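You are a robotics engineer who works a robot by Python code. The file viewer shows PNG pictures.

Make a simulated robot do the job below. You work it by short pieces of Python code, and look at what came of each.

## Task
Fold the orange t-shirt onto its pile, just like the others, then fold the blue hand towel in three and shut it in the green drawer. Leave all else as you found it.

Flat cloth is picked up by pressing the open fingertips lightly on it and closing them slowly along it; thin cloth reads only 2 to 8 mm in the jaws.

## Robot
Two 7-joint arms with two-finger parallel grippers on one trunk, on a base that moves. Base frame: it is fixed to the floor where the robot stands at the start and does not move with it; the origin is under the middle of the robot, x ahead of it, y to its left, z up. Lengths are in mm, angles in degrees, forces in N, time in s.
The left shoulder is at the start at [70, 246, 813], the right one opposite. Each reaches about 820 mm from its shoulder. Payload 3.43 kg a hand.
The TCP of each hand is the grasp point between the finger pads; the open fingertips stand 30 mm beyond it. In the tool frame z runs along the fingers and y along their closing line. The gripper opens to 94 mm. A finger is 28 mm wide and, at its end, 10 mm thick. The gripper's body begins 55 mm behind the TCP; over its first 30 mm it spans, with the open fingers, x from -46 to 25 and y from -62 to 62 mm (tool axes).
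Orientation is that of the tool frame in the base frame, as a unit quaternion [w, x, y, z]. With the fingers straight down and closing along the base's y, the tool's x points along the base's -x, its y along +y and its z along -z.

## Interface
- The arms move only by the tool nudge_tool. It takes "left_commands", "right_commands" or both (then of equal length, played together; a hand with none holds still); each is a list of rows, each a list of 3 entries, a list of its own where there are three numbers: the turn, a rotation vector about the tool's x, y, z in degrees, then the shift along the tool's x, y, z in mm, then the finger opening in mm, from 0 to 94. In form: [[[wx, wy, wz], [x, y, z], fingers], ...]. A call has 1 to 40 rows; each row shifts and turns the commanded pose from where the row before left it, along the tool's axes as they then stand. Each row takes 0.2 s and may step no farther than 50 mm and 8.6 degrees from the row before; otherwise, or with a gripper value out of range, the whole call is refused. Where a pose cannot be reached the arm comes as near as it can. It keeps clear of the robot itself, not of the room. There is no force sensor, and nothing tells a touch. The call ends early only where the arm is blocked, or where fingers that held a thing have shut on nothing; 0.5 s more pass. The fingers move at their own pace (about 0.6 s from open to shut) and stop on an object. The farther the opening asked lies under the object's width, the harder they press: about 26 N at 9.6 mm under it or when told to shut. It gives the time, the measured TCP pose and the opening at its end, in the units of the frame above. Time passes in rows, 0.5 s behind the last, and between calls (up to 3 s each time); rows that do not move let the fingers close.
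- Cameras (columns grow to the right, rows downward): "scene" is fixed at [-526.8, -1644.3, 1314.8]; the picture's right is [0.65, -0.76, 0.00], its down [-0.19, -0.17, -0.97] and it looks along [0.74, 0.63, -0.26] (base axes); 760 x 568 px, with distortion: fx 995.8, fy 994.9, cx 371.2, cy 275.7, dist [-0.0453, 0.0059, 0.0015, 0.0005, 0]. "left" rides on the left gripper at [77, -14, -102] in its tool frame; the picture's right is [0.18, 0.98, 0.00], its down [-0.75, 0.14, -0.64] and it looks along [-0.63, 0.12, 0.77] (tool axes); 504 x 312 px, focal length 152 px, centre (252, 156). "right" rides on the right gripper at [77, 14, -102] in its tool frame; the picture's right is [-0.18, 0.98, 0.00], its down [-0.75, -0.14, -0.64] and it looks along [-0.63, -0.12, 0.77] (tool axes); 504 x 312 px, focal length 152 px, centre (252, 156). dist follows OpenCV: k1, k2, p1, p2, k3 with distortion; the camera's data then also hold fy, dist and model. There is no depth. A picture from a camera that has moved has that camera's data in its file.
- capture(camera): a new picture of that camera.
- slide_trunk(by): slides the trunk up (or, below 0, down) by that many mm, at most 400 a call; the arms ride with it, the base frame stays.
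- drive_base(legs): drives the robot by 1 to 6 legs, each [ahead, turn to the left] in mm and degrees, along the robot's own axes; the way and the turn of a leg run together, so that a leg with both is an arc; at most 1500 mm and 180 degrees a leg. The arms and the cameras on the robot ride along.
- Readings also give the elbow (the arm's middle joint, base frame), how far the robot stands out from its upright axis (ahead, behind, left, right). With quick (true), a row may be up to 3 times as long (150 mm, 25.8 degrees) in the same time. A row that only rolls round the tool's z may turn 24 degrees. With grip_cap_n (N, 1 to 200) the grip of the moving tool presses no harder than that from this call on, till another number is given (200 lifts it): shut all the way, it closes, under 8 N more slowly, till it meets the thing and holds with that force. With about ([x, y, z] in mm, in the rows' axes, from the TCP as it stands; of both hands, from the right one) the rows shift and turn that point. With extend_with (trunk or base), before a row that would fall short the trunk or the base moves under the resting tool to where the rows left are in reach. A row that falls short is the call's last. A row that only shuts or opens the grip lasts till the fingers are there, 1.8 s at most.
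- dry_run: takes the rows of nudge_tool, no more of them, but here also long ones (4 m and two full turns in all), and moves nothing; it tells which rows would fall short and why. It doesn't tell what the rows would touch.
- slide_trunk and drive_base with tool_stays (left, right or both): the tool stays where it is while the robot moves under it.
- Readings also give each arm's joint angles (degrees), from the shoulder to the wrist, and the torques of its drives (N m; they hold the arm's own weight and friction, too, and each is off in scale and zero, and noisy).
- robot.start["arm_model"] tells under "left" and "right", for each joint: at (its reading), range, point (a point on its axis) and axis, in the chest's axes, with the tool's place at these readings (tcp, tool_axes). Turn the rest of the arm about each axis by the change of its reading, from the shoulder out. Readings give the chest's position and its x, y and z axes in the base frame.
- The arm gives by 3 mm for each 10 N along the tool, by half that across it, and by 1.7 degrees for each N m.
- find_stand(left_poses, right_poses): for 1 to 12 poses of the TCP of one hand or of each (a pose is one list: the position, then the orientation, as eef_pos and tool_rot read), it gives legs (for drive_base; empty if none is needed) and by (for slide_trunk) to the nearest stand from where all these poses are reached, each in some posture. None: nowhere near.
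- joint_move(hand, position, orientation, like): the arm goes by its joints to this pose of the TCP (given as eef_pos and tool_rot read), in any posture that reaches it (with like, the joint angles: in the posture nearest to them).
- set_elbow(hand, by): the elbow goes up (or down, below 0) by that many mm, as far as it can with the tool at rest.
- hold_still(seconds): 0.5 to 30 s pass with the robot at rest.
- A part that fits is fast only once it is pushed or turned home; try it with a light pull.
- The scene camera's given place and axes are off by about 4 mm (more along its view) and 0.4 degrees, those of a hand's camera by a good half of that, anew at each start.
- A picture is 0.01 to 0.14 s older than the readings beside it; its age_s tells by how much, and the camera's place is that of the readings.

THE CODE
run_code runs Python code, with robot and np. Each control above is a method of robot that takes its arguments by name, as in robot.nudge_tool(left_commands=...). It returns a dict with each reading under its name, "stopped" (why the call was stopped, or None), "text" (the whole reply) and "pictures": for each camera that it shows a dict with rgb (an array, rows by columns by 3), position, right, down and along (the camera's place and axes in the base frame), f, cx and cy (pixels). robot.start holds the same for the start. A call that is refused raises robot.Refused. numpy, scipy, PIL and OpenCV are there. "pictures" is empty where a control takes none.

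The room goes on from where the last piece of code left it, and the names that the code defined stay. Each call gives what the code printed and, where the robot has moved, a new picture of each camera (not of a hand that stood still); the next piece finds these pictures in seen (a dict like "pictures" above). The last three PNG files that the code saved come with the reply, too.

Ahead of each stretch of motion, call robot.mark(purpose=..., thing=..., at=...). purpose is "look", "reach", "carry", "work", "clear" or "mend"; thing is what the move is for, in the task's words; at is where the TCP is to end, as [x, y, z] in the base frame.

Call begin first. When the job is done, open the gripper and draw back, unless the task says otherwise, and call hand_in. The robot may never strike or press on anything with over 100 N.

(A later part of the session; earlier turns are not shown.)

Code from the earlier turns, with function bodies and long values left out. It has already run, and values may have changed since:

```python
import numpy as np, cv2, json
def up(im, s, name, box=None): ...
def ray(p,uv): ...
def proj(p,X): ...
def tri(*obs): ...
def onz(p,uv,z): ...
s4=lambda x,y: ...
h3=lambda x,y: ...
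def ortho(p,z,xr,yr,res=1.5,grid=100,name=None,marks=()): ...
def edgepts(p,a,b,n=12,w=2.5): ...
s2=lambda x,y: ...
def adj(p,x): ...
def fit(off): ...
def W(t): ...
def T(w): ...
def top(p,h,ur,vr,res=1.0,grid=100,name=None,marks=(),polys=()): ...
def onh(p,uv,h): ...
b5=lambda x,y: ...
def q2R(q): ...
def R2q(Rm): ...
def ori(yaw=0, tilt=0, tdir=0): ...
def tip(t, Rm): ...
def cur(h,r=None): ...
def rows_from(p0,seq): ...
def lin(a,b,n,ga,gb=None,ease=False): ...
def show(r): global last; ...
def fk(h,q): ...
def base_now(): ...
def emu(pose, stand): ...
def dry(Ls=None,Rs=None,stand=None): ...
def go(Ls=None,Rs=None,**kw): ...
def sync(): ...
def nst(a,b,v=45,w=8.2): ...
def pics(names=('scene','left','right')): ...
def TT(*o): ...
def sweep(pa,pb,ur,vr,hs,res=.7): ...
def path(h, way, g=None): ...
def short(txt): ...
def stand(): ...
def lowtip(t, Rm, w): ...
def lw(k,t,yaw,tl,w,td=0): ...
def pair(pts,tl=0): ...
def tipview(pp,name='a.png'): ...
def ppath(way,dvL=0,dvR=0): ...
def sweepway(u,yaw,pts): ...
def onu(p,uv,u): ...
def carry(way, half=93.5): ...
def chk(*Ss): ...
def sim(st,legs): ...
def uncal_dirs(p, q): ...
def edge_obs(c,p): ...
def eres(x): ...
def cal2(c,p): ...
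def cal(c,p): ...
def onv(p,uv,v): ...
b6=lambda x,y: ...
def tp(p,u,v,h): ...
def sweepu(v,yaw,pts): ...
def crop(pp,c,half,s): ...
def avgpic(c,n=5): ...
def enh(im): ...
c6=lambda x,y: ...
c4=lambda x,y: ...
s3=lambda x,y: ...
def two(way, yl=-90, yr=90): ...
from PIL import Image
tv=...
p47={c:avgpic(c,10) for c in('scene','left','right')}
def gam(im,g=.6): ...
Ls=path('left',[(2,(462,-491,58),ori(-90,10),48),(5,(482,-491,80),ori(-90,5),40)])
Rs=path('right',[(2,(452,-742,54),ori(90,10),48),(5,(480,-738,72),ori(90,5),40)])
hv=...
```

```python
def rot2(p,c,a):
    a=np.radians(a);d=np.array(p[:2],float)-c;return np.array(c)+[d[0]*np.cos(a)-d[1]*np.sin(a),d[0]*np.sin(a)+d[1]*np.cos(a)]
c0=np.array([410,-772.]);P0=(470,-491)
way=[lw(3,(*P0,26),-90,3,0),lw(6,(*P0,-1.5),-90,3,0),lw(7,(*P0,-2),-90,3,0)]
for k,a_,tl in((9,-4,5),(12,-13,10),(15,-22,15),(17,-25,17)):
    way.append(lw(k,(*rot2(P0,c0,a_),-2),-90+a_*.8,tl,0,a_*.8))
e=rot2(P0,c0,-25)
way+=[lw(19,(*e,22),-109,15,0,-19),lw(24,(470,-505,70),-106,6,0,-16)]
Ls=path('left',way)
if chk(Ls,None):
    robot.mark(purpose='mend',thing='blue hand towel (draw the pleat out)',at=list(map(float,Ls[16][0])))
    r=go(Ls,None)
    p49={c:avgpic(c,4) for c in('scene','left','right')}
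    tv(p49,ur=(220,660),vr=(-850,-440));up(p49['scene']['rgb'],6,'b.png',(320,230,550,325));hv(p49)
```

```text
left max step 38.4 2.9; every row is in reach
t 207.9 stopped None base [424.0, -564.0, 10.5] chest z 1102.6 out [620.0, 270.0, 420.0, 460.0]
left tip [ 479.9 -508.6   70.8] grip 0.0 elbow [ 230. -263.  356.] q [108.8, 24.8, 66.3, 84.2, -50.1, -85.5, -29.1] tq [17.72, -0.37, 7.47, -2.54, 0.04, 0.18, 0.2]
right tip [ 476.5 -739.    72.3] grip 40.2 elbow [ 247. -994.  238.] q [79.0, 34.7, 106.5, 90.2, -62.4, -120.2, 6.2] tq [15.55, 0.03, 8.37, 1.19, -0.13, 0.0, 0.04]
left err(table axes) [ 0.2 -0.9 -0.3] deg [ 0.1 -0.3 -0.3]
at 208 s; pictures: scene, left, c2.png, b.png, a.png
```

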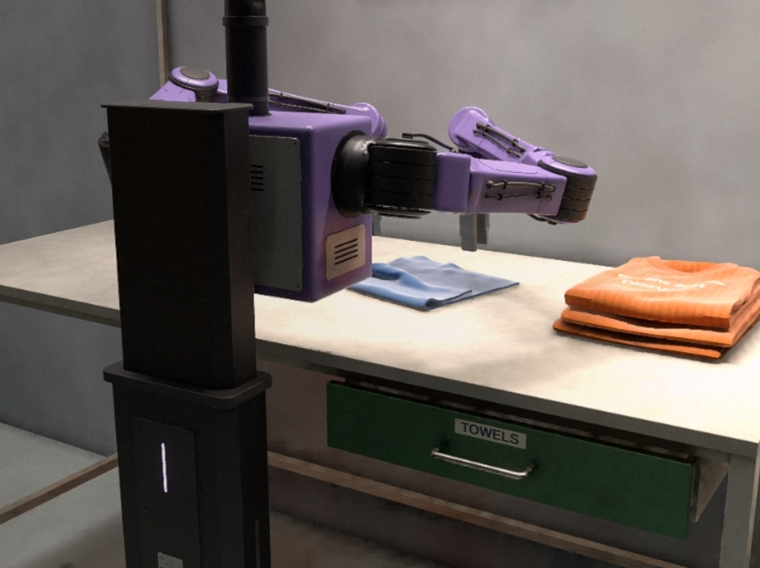

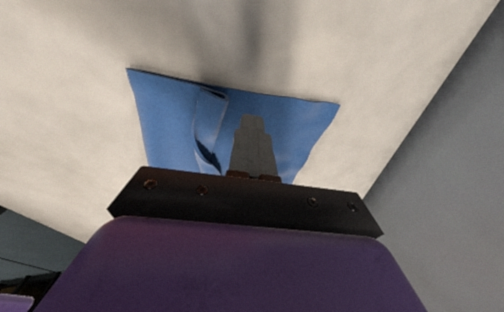

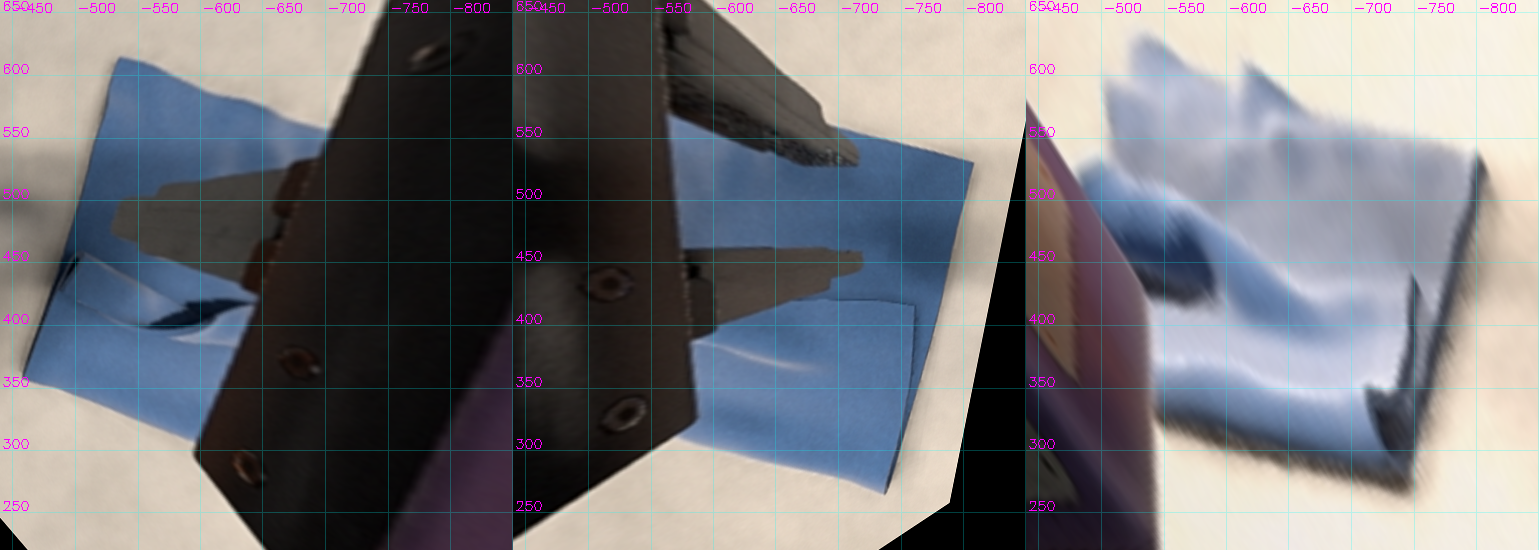

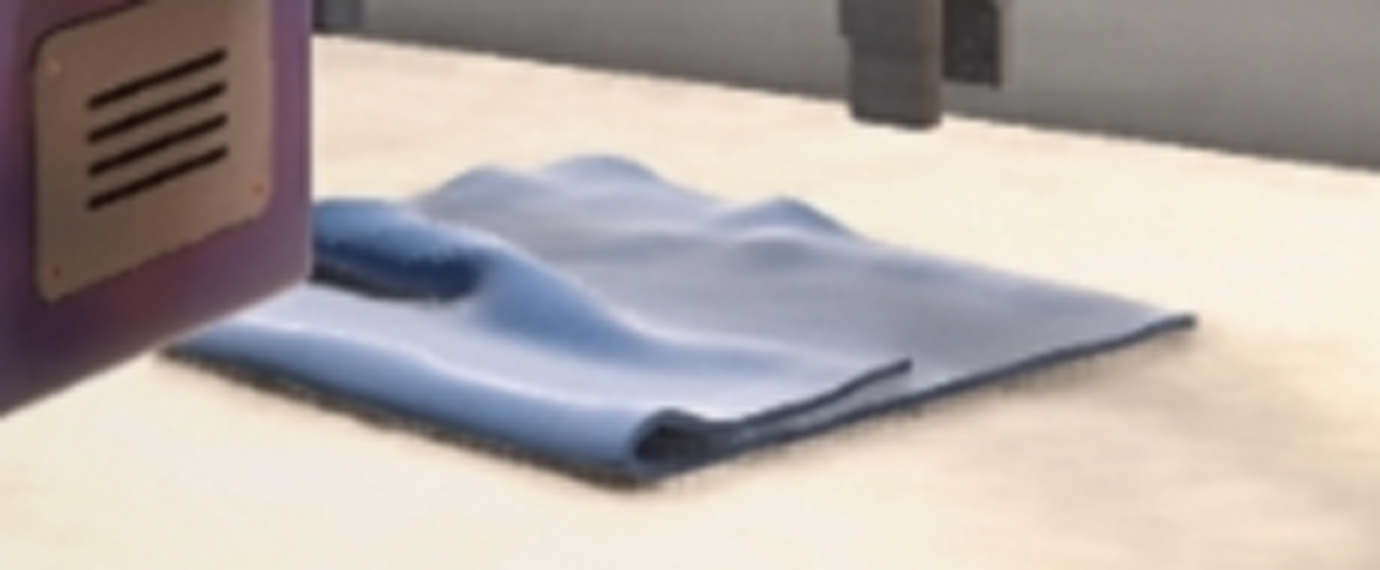

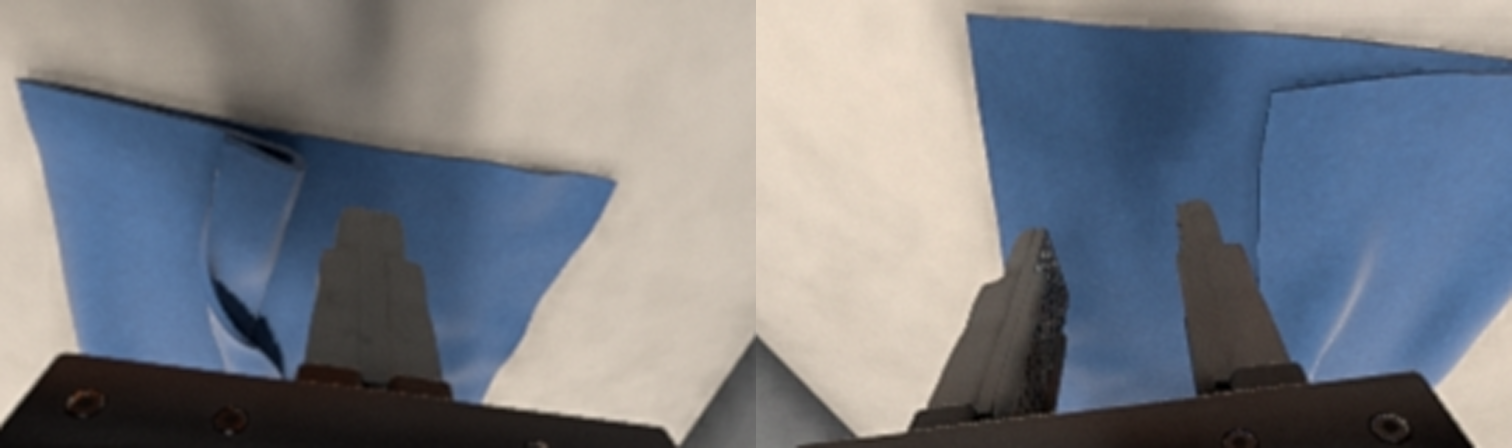

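```python
p49={c:avgpic(c,10) for c in('scene','left','right')}
up(gam(p49['left']['rgb'],.7),8,'a.png',(115,55,275,190))
up(gam(p49['right']['rgb'],.7),5,'c2.png',(180,30,480,200))
up(gam(p49['scene']['rgb'],.9),8,'b.png',(340,245,530,320))
```

```text
at 208 s; pictures: a.png, c2.png, b.png
```

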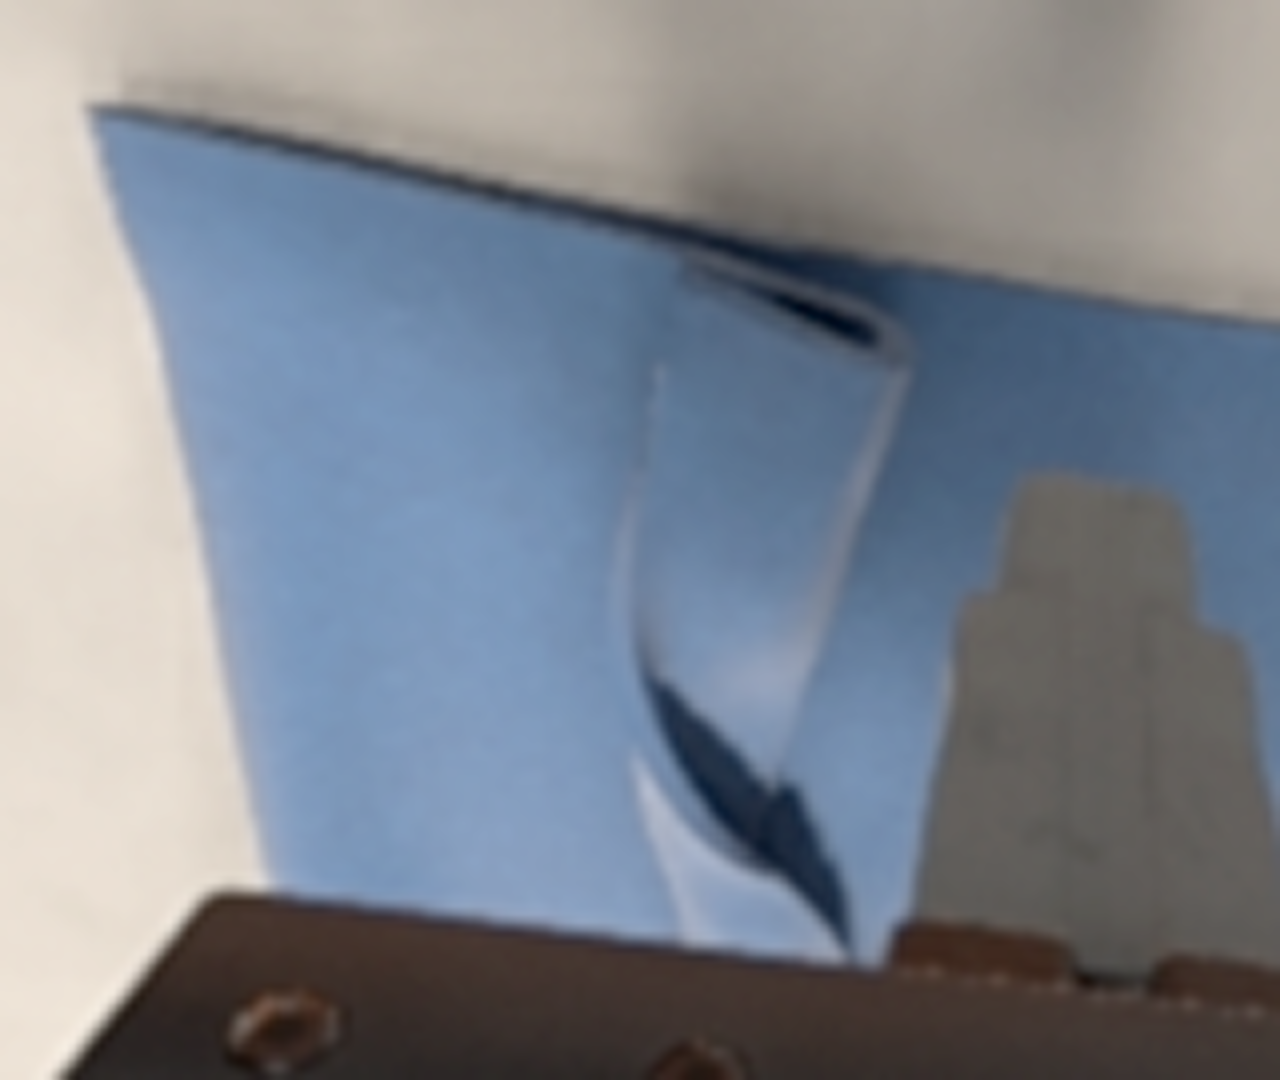

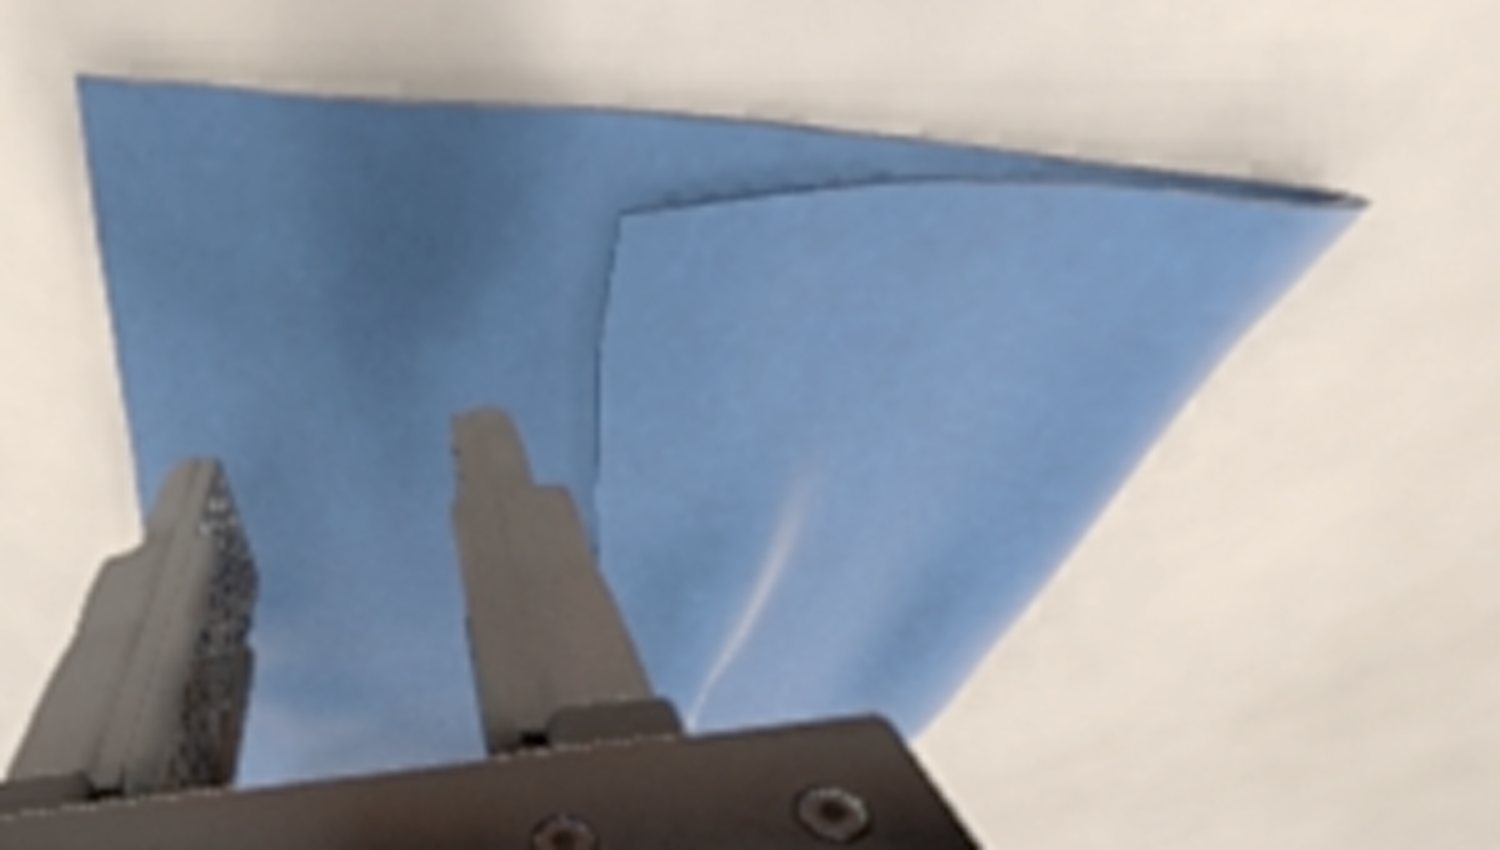

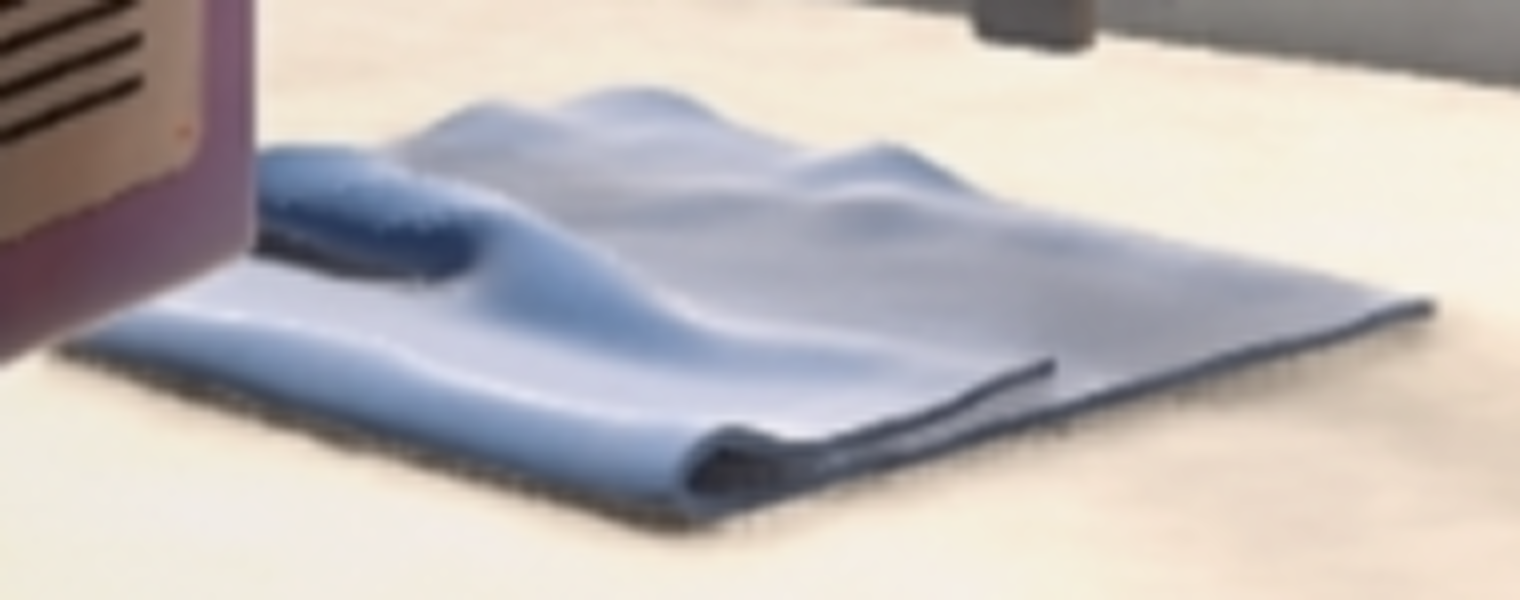

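```python
cv=lambda s,x0,y0:(lambda x,y:((x+.5)/s-.5+x0,(y+.5)/s-.5+y0))
fr=cv(5,180,30);fs=cv(8,340,245);fl=cv(8,115,55)
S,Rr,Lf=p49['scene'],p49['right'],p49['left']
print('flap R corner',TT((S,fs(1053,363)),(Rr,fr(620,212))))
print('far R corner',TT((S,fs(1433,305)),(Rr,fr(77,75))))
print('fold R',TT((S,fs(682,478)),(Rr,fr(1368,203))))
for n,xy,h in(('foldL',(88,105),5),('hook corner',(683,265),6),('hook bend',(910,345),12),('free edge',(655,400),8),('free edge2',(635,600),12),('twist',(770,800),20),('ridge',(640,760),20)):
    print(n,onh(Lf,fl(*xy),h),onh(Lf,fl(*xy),h+10))
print('farL',onh(Lf,(340,105),2))
for xy in((300,150),(450,185),(520,215),(620,280),(700,325)):
    print(xy,[onh(S,fs(*xy),h) for h in(10,20,30)])
```

```text
flap R corner (array([ 416.4, -762. ,    8. ]), [1.2, 1.2])
far R corner (array([ 528.7, -807.4,    3.2]), [1.1, 1.1])
fold R (array([ 274.8, -741.3,   12.5]), [0.1, 0.1])
foldL [ 359. -457.    5.] [ 365. -456.   15.]
hook corner [ 429. -486.    6.] [ 431. -483.   16.]
hook bend [ 460. -500.   12.] [ 461. -497.   22.]
free edge [ 419. -505.    8.] [ 422. -501.   18.]
free edge2 [ 405. -536.   12.] [ 409. -531.   22.]
twist [ 418. -577.   20.] [ 421. -569.   30.]
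ridge [ 398. -564.   20.] [ 402. -557.   30.]
farL [ 615. -536.    2.]
(300, 150) [array([ 494., -507.,   10.]), array([ 460., -529.,   20.]), array([ 425., -550.,   30.])]
(450, 185) [array([ 483., -559.,   10.]), array([ 448., -579.,   20.]), array([ 414., -600.,   30.])]
(520, 215) [array([ 465., -589.,   10.]), array([ 431., -609.,   20.]), array([ 398., -629.,   30.])]
(620, 280) [array([ 423., -642.,   10.]), array([ 390., -660.,   20.]), array([ 357., -679.,   30.])]
(700, 325) [array([ 397., -678.,   10.]), array([ 365., -696.,   20.]), array([ 332., -714.,   30.])]
at 208 s; pictures: none, as the robot has not moved
```

```python
A=-17.3;e1=np.array([np.cos(np.radians(A)),np.sin(np.radians(A))]);e2=np.array([e1[1],-e1[0]]);O=np.array([361,-457.])
tp=lambda a,l,h:(*(O+a*e1+l*e2),h)
def spread(a,l,k0,yaw,hp=1.0,gap=4.5,ws=(12,24,38,52,66,80,94)):
    out=[]
    for i,w in enumerate(ws):
        out.append(lw(k0+i,tp(a,l,hp),yaw+A,np.degrees(np.arcsin(gap/(w+10))),w,A))
    return out
way=[lw(4,tp(26,40,36),-90+A,11,12,A),lw(7,tp(25,40,2),-90+A,11.8,12,A)]+spread(25,40,8,-90)
way+=[lw(15,tp(25,40,1),-90+A,2.5,94,A),lw(17,tp(27,40,28),-90+A,3,94,A),lw(20,tp(60,40,66),-90+A,3,70,A)]
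Ls=path('left',way)
if chk(Ls,None):
    robot.mark(purpose='mend',thing='blue hand towel (smooth the turned-back corner)',at=list(map(float,Ls[14][0])))
    r=go(Ls,None)
    p50={c:avgpic(c,5) for c in('scene','left','right')}
    tv(p50,ur=(220,660),vr=(-850,-440));up(p50['scene']['rgb'],8,'b.png',(340,245,530,320));up(gam(p50['left']['rgb'],.7),5,'a.png',(115,40,400,190))
```

```text
left max step 35.2 4.2; every row is in reach
t 212.4 stopped None base [424.0, -564.0, 10.5] chest z 1101.9 out [600.0, 270.0, 410.0, 460.0]
left tip [ 449.  -526.7   68. ] grip 69.9 elbow [ 230. -270.  363.] q [110.4, 23.3, 65.4, 87.8, -46.8, -86.9, -25.7] tq [18.04, -1.16, 7.38, -2.58, 0.14, 0.2, 0.17]
right tip [ 476.2 -738.7   72.6] grip 40.2 elbow [ 247. -994.  238.] q [79.0, 34.7, 106.5, 90.2, -62.3, -120.3, 6.2] tq [15.61, 0.09, 8.35, 1.14, -0.09, 0.01, 0.03]
left err(table axes) [-0.3 -0.4 -0.3] deg [ 0.1 -0.   0.1]
at 212 s; pictures: scene, left, c2.png, b.png, a.png
```

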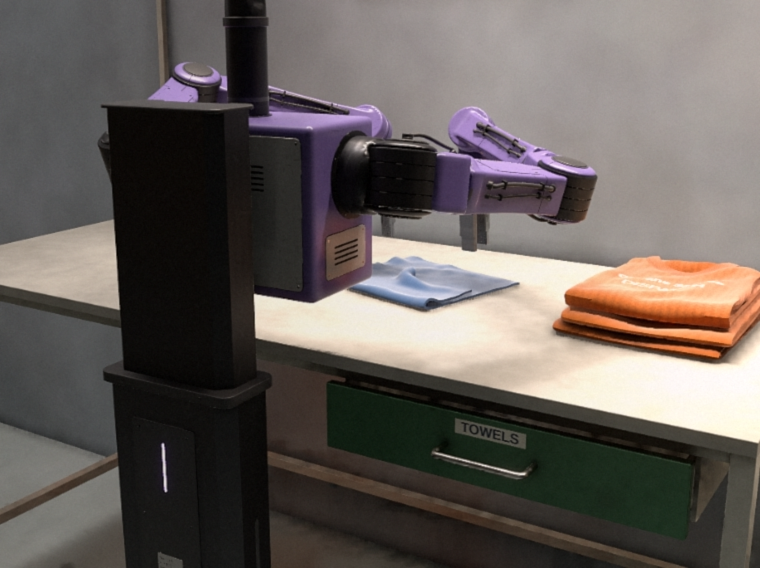

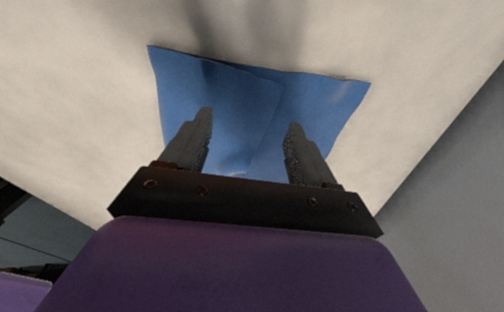

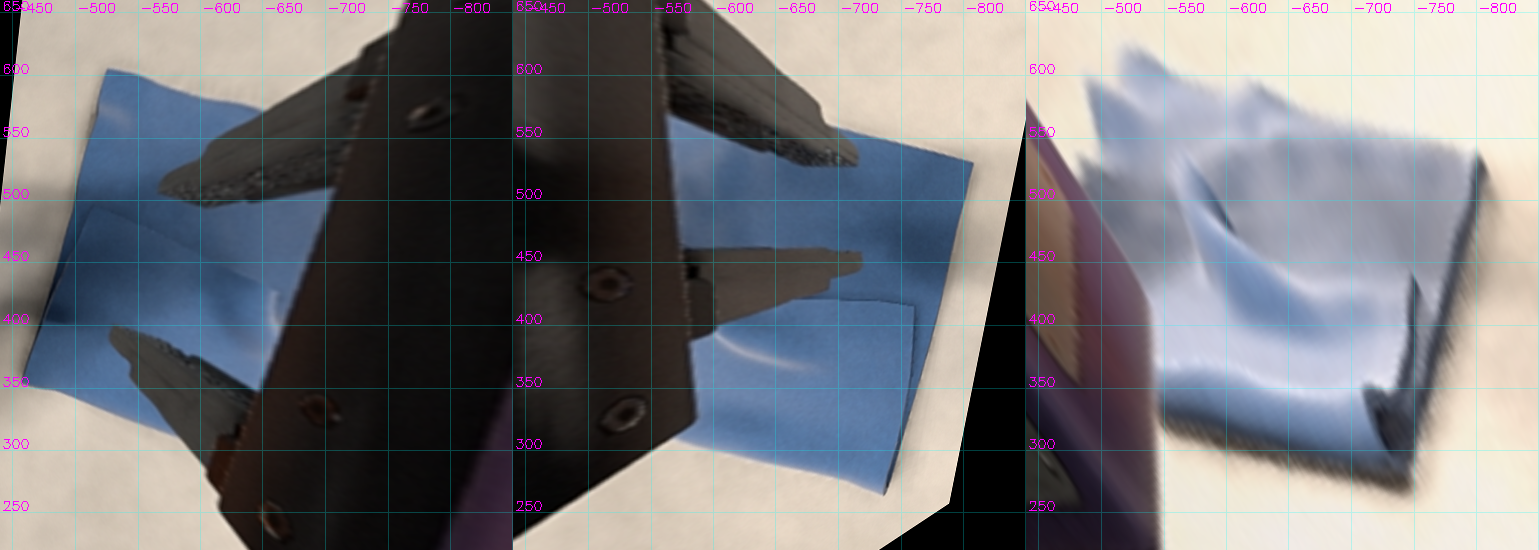

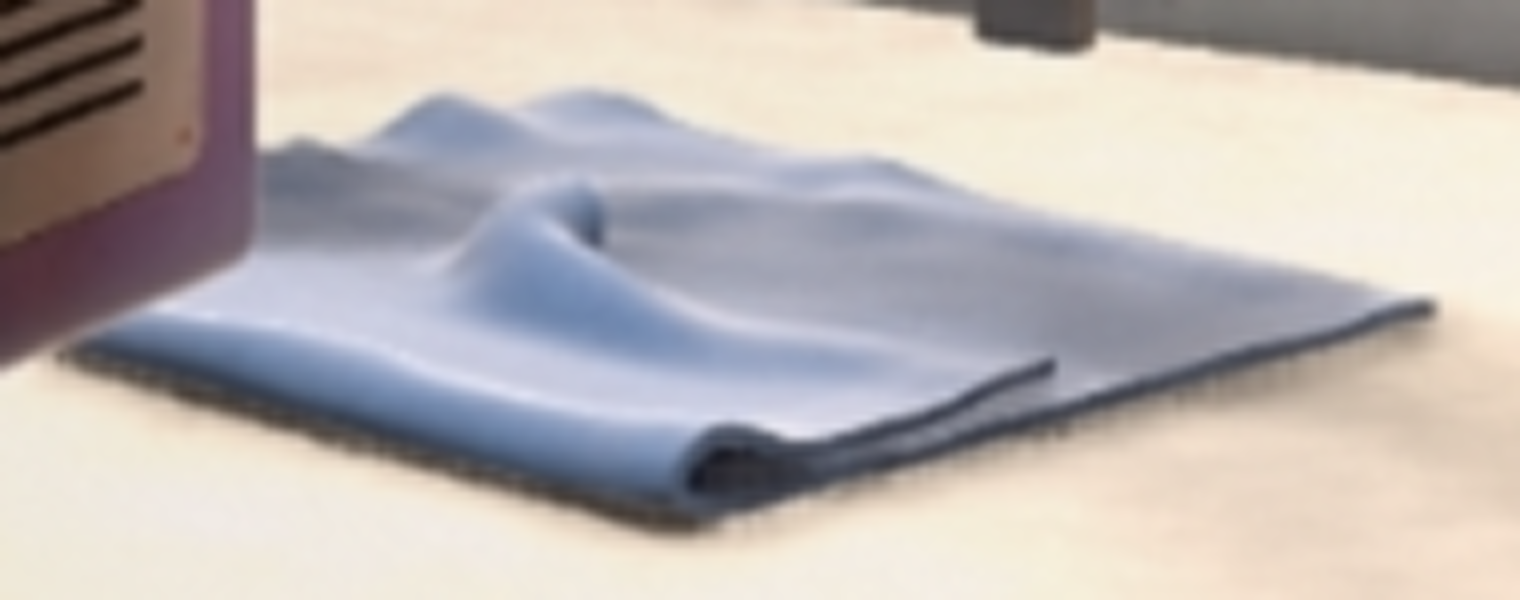

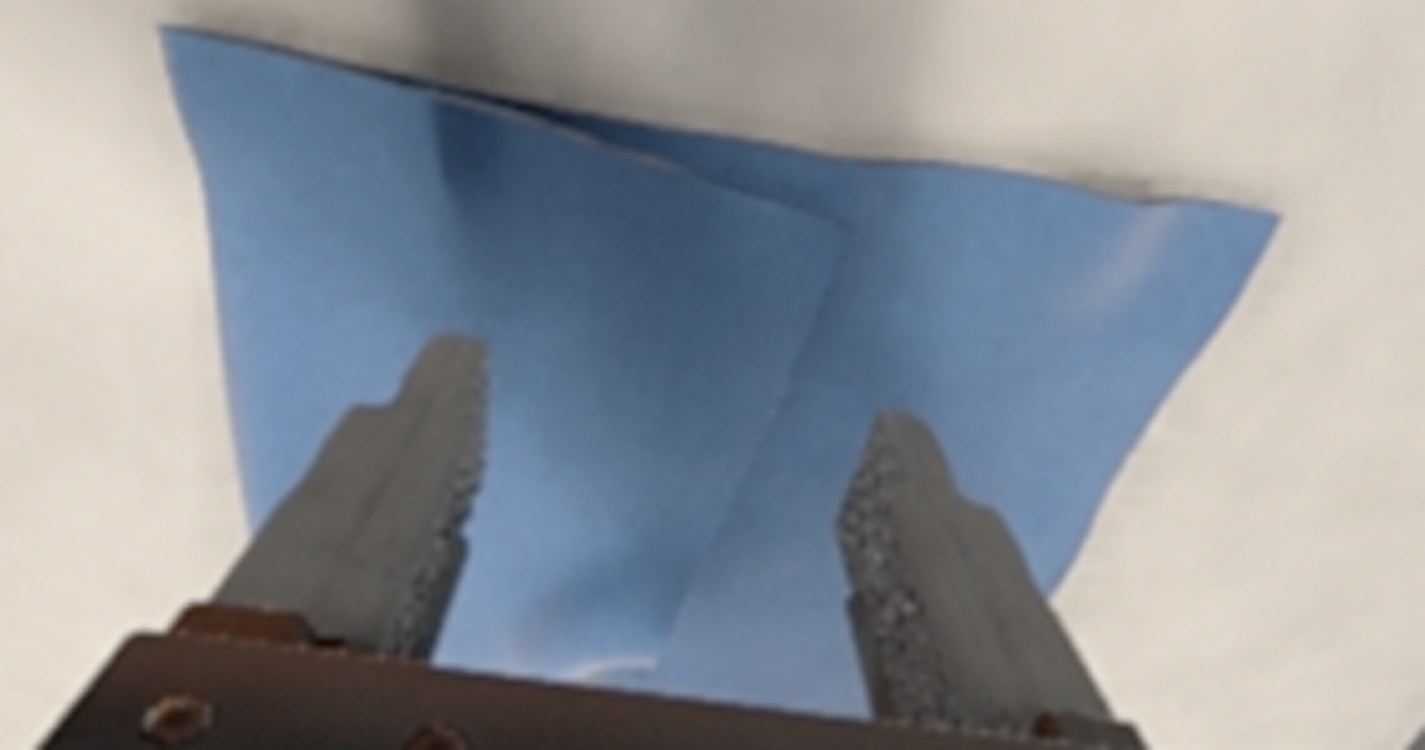

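```python
A=-15;e1=np.array([np.cos(np.radians(A)),np.sin(np.radians(A))]);e2=np.array([e1[1],-e1[0]])
OL=np.array([353,-458.]);OR=np.array([272,-740.])
def ease_back(P,y0,sg,w0,w1):
    f=lambda k,h,w,da:lw(k,(*P,h),y0+A+da,-np.degrees(np.arcsin(2.6/(w+10))),w,A+da)
    way=[f(4,28,w0,0),f(7,-1.5,w0,0),f(8,-2.5,w0,0)]
    for i in range(1,6): way.append(f(8+i,-2.5,w0+(w1-w0)*i/5,sg*4*i/5))
    way+=[f(14,-2.5,w1,sg*4),f(16,24,w1,sg*4)]
    way.append((20,(*(P+10*e1),66),ori(y0+A,0),60))
    return way
Ls=path('left',ease_back(OL+168*e1+37*e2,-90,-1,62,92))
Rs=path('right',ease_back(OR+161*e1-37*e2,90,1,66,91))
if chk(Ls,Rs):
    robot.mark(purpose='mend',thing='blue hand towel (ease the flap back to a third)',at=list(map(float,Ls[13][0])))
    r=go(Ls,Rs)
    p51={c:avgpic(c,5) for c in('scene','left','right')}
    tv(p51,ur=(220,660),vr=(-850,-440));up(p51['scene']['rgb'],8,'b.png',(340,245,530,320));hv(p51,box=(60,30,440,200))
```

```text
left max step 27.0 1.4; right max step 31.5 4.1; every row is in reach
t 217.5 stopped None base [424.0, -564.0, 10.5] chest z 1102.6 out [660.0, 270.0, 350.0, 480.0]
left tip [ 514.9 -540.    65.4] grip 60.2 elbow [ 254. -335.  334.] q [103.2, 10.3, 67.5, 60.0, -39.4, -95.6, -33.5] tq [19.93, 0.19, 5.87, -2.58, 0.06, 0.24, 0.15]
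right tip [ 446.8 -748.6   65.9] grip 60.5 elbow [  240. -1010.   245.] q [80.5, 38.1, 103.1, 93.9, -55.8, -120.9, 23.0] tq [15.43, -0.58, 8.32, 1.06, -0.08, 0.13, 0.07]
left err(table axes) [-0.4 -0.1 -0.6] deg [-0.1  0.1 -0.2]
right err(table axes) [-0.   0.  -0.1] deg [-0.1 -0.2  0.1]
at 218 s; pictures: scene, right, left, c2.png, b.png, a.png
```

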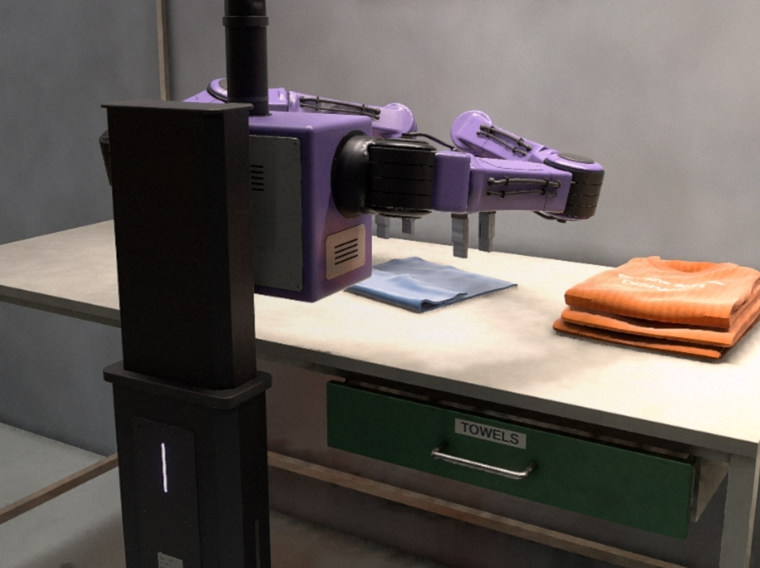

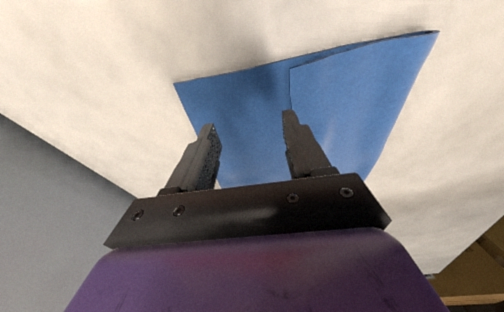

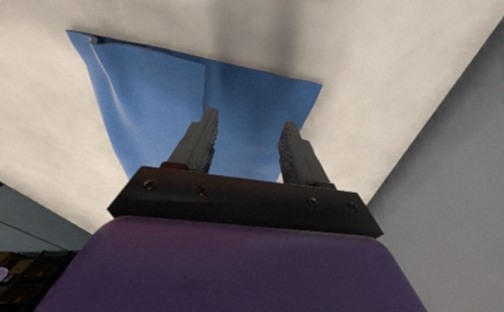

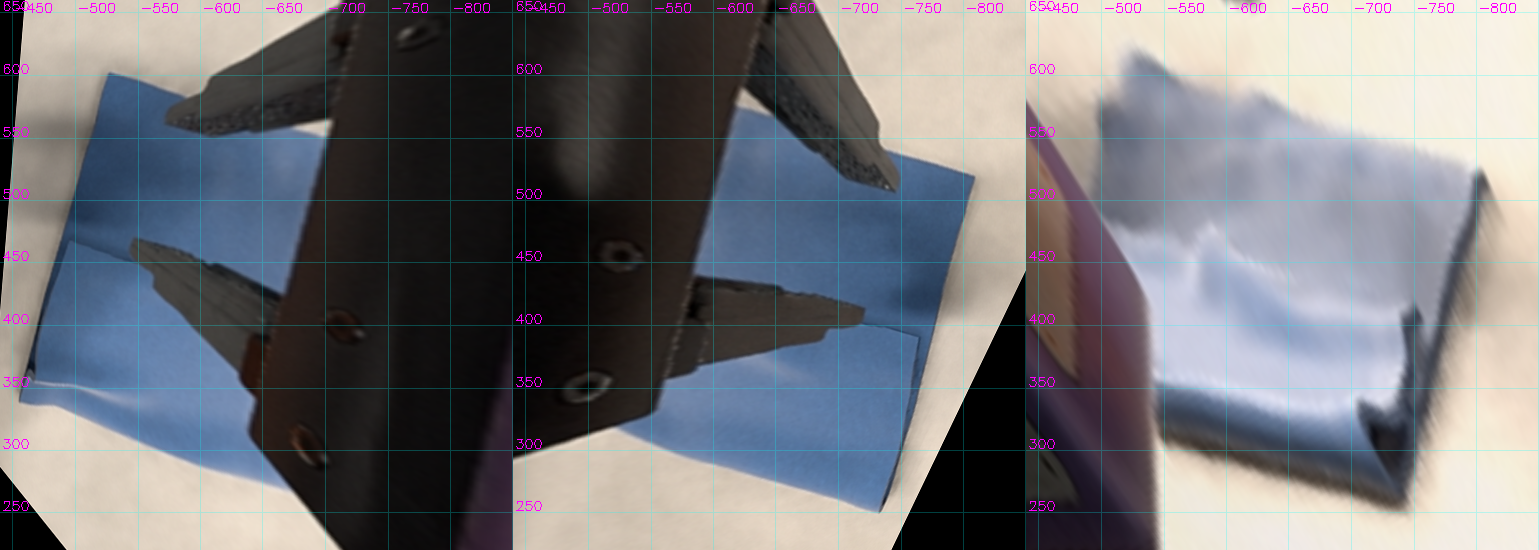

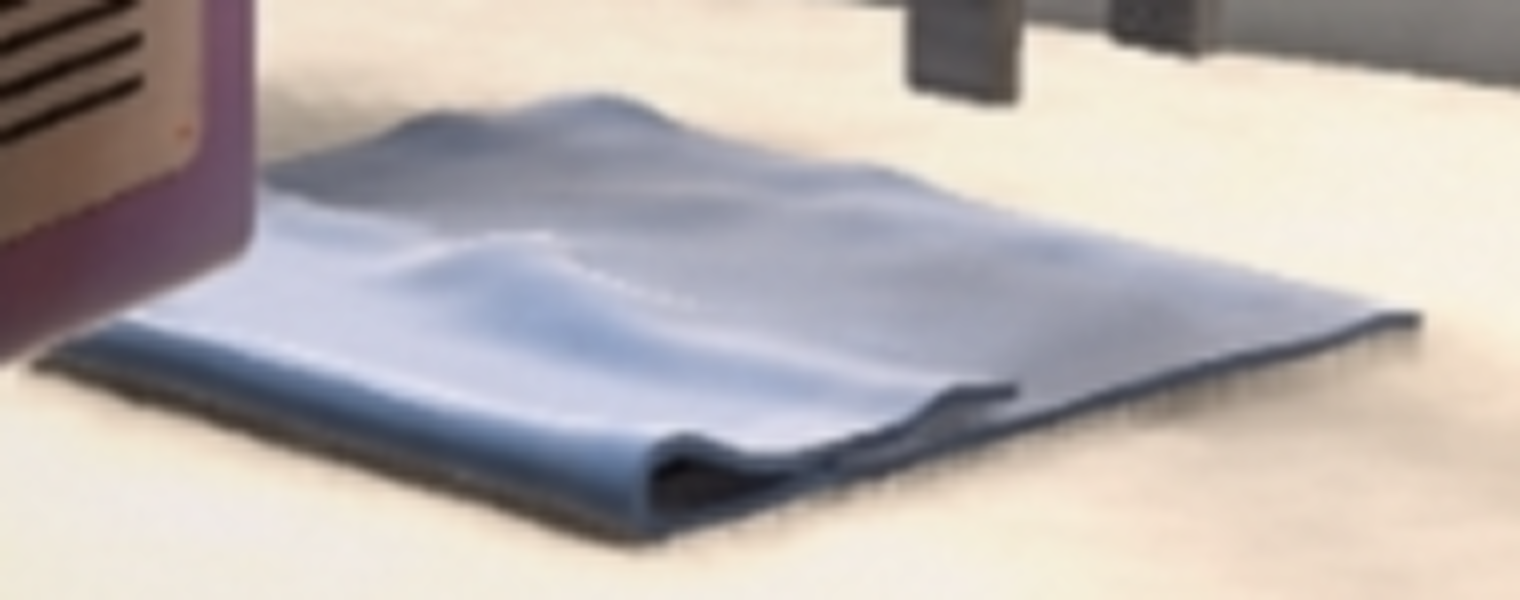

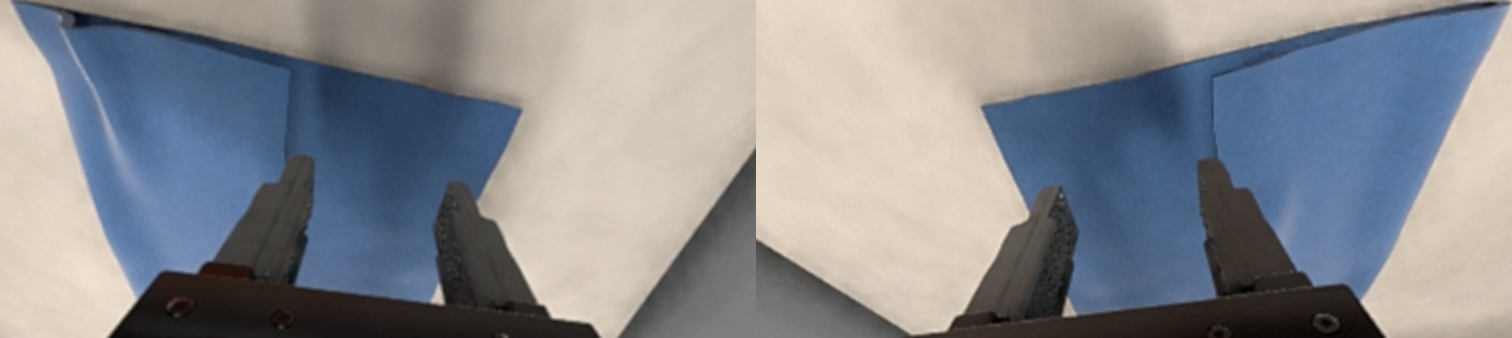

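```python
A=-16.2;e1=np.array([np.cos(np.radians(A)),np.sin(np.radians(A))]);e2=np.array([e1[1],-e1[0]])
def corner(p,c,ur,vr,h=1):
    im=top(p,h,ur,vr,.5,0).astype(int);m=(im[...,2]-im[...,0]>20)
    ii,jj=np.nonzero(m);P=np.c_[ur[1]-.5*ii,vr[1]-.5*jj];return P[np.argmax(P@c)]
FL=corner(p51['left'],e1-e2,(560,640),(-560,-490));FR=corner(p51['right'],e1+e2,(480,560),(-840,-770));print(FL,FR,np.linalg.norm(FL-FR))
w=48
def pinch_way(C,y0):
    Rm=ori(y0+A,0);P=C-(6+w/2)*e1
    way=[(4,(*P,22),Rm,w),(7,(*P,-3),Rm,w),(8,(*P,-3.8),Rm,w)]
    return way
Ls=path('left',pinch_way(FL+25*e2,-90));Rs=path('right',pinch_way(FR-25*e2,90))
print(chk(Ls,Rs),T(Ls[-1][0]),T(Rs[-1][0]))
```

```text
[ 602. -528.] [ 519.5 -807.5] 291.4215160210378
left max step 22.8 0.3; right max step 24.8 0.3; every row is in reach
True [ 566.21641178 -543.63760896   26.2       ] [ 497.66596708 -775.12292468   26.2       ]
at 218 s; pictures: scene
```

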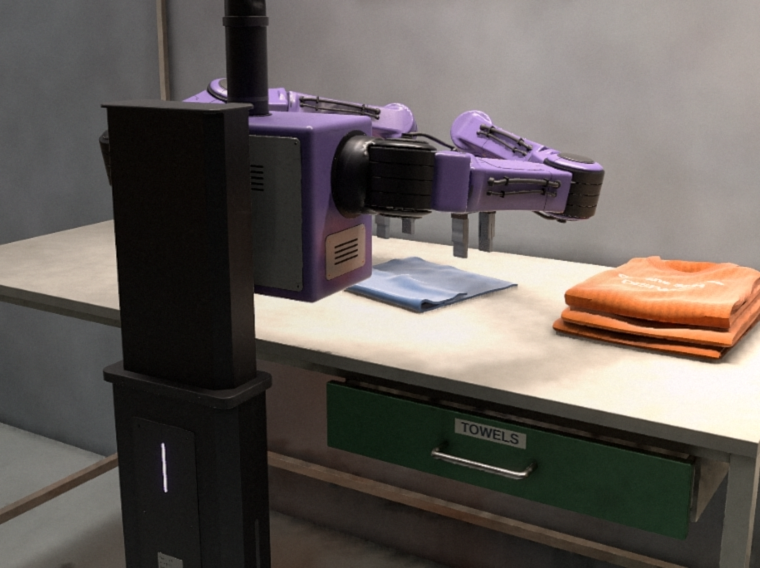

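```python
robot.mark(purpose='reach',thing='blue hand towel (far corners)',at=list(map(float,Ls[-1][0])))
r=go(Ls,Rs)
p52={c:avgpic(c,3) for c in('left','right')};tipview(p52)
```

```text
t 219.6 stopped None base [424.0, -564.0, 10.5] chest z 1101.7 out [720.0, 270.0, 310.0, 460.0]
left tip [ 566.1 -543.8   -0.2] grip 48.3 elbow [ 256. -426.  262.] q [89.1, -7.9, 66.4, 21.6, -39.0, -97.0, -51.0] tq [15.93, -1.58, 1.19, -1.23, 0.19, 0.24, 0.15]
right tip [ 498.2 -774.6   -0.7] grip 48.3 elbow [ 243. -993.  215.] q [74.1, 34.3, 103.7, 79.2, -67.1, -112.0, 8.1] tq [13.2, 0.69, 5.41, 1.19, 0.31, 0.16, 0.01]
left err(table axes) [-0.1 -0.2  3.6] deg [ 0.2 -0.   0.1]
right err(table axes) [0.4 0.5 3.1] deg [ 0.1 -0.1  0.1]
at 220 s; pictures: scene, right, left, a.png
```

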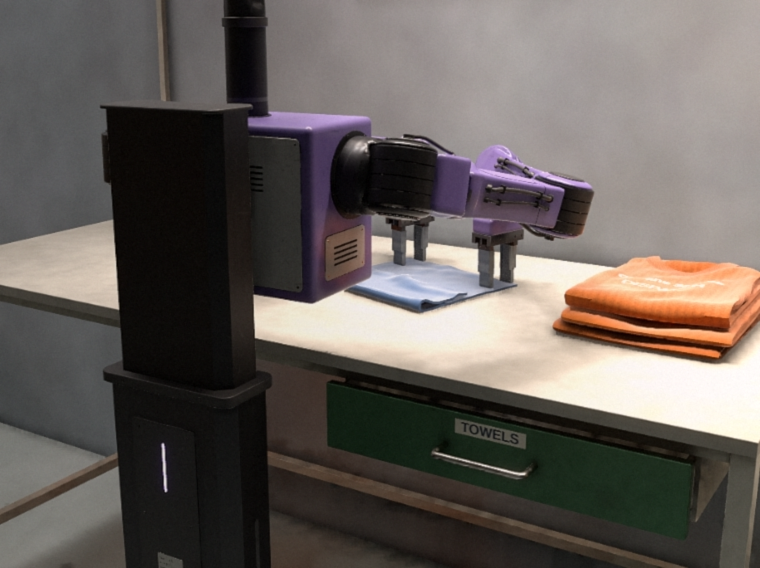

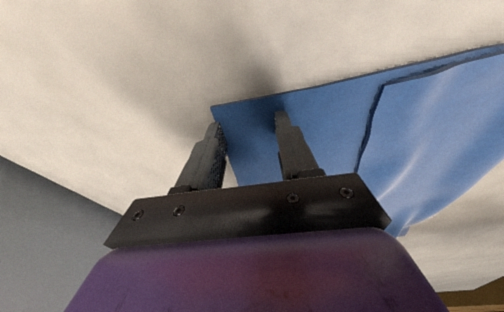

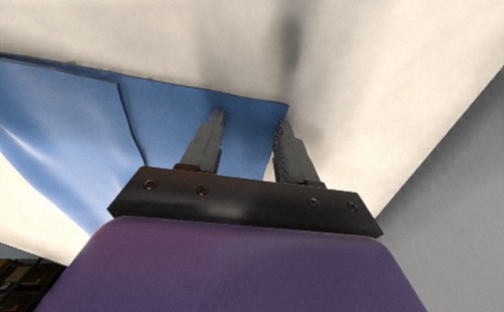

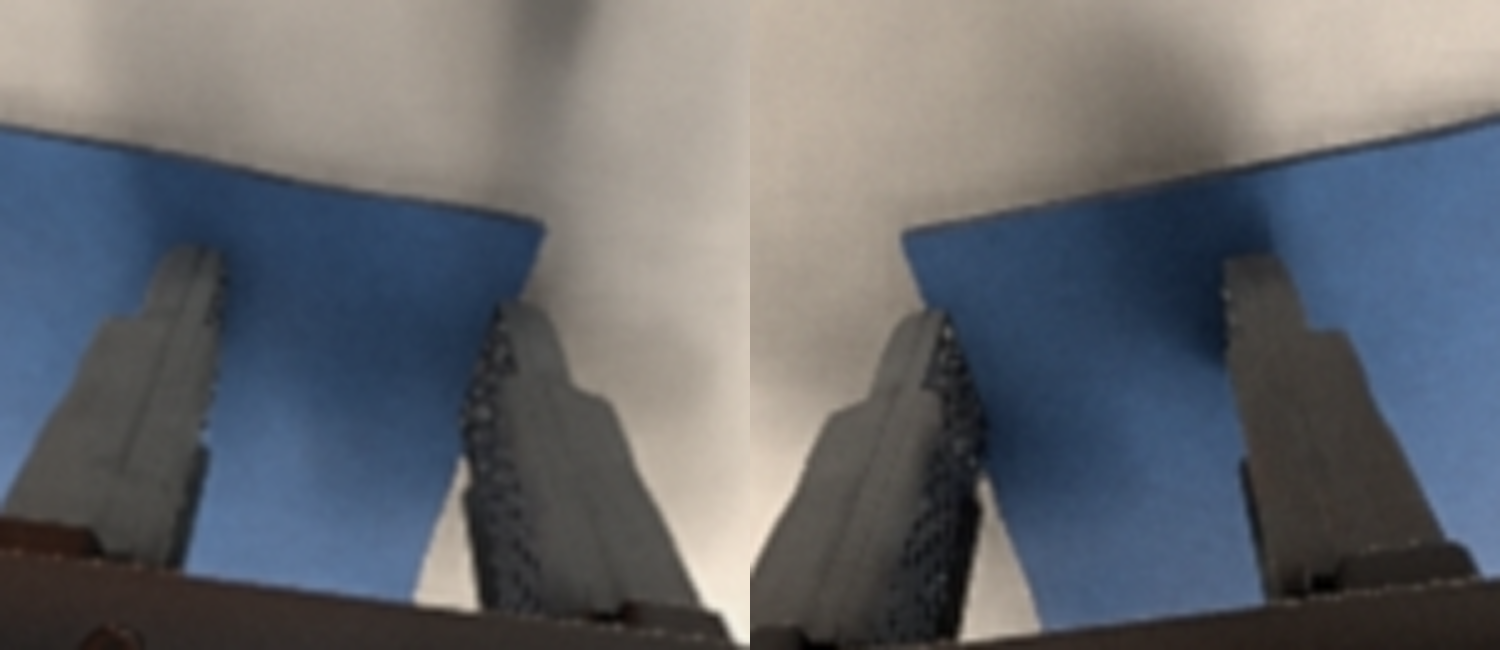

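```python
PL=FL+25*e2-30*e1;PR=FR-25*e2-30*e1
def close_way(P,y0):
    Rm=ori(y0+A,0)
    return [(k,(*(P-21*e1*k/8),-3.6),Rm,48*(1-k/8)) for k in range(1,9)]+[(10,(*(P-21*e1),-3.2),Rm,0),(13,(*(P-30*e1),26),Rm,0)]
Ls=path('left',close_way(PL,-90));Rs=path('right',close_way(PR,90))
if chk(Ls,Rs):
    robot.mark(purpose='reach',thing='blue hand towel (pinch far corners)',at=list(map(float,Ls[-1][0])))
    r=go(Ls,Rs)
    p53={c:avgpic(c,3) for c in('scene','left','right')};tipview(p53);up(p53['scene']['rgb'],8,'b.png',(340,235,530,320))
```

```text
left max step 15.0 0.0; right max step 15.0 0.0; every row is in reach
t 223.3 stopped None base [424.0, -564.0, 10.5] chest z 1101.9 out [690.0, 270.0, 330.0, 480.0]
left tip [ 537.4 -535.5   25.9] grip 4.6 elbow [ 260. -358.  305.] q [97.6, 5.7, 66.4, 49.4, -41.1, -93.7, -40.3] tq [19.82, -0.93, 5.08, -2.41, -0.01, 0.24, 0.17]
right tip [ 469.2 -766.3   25. ] grip 4.6 elbow [  237. -1009.   226.] q [76.3, 38.0, 103.0, 88.7, -62.9, -115.3, 15.7] tq [16.09, -0.07, 8.56, 1.38, -0.07, 0.09, 0.04]
left err(table axes) [ 0.1 -0.4 -0.1] deg [0.2 0.1 0.2]
right err(table axes) [ 0.2  0.4 -1. ] deg [ 0.  -0.3  0.1]
at 228 s; pictures: scene, right, left, a.png, b.png
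```

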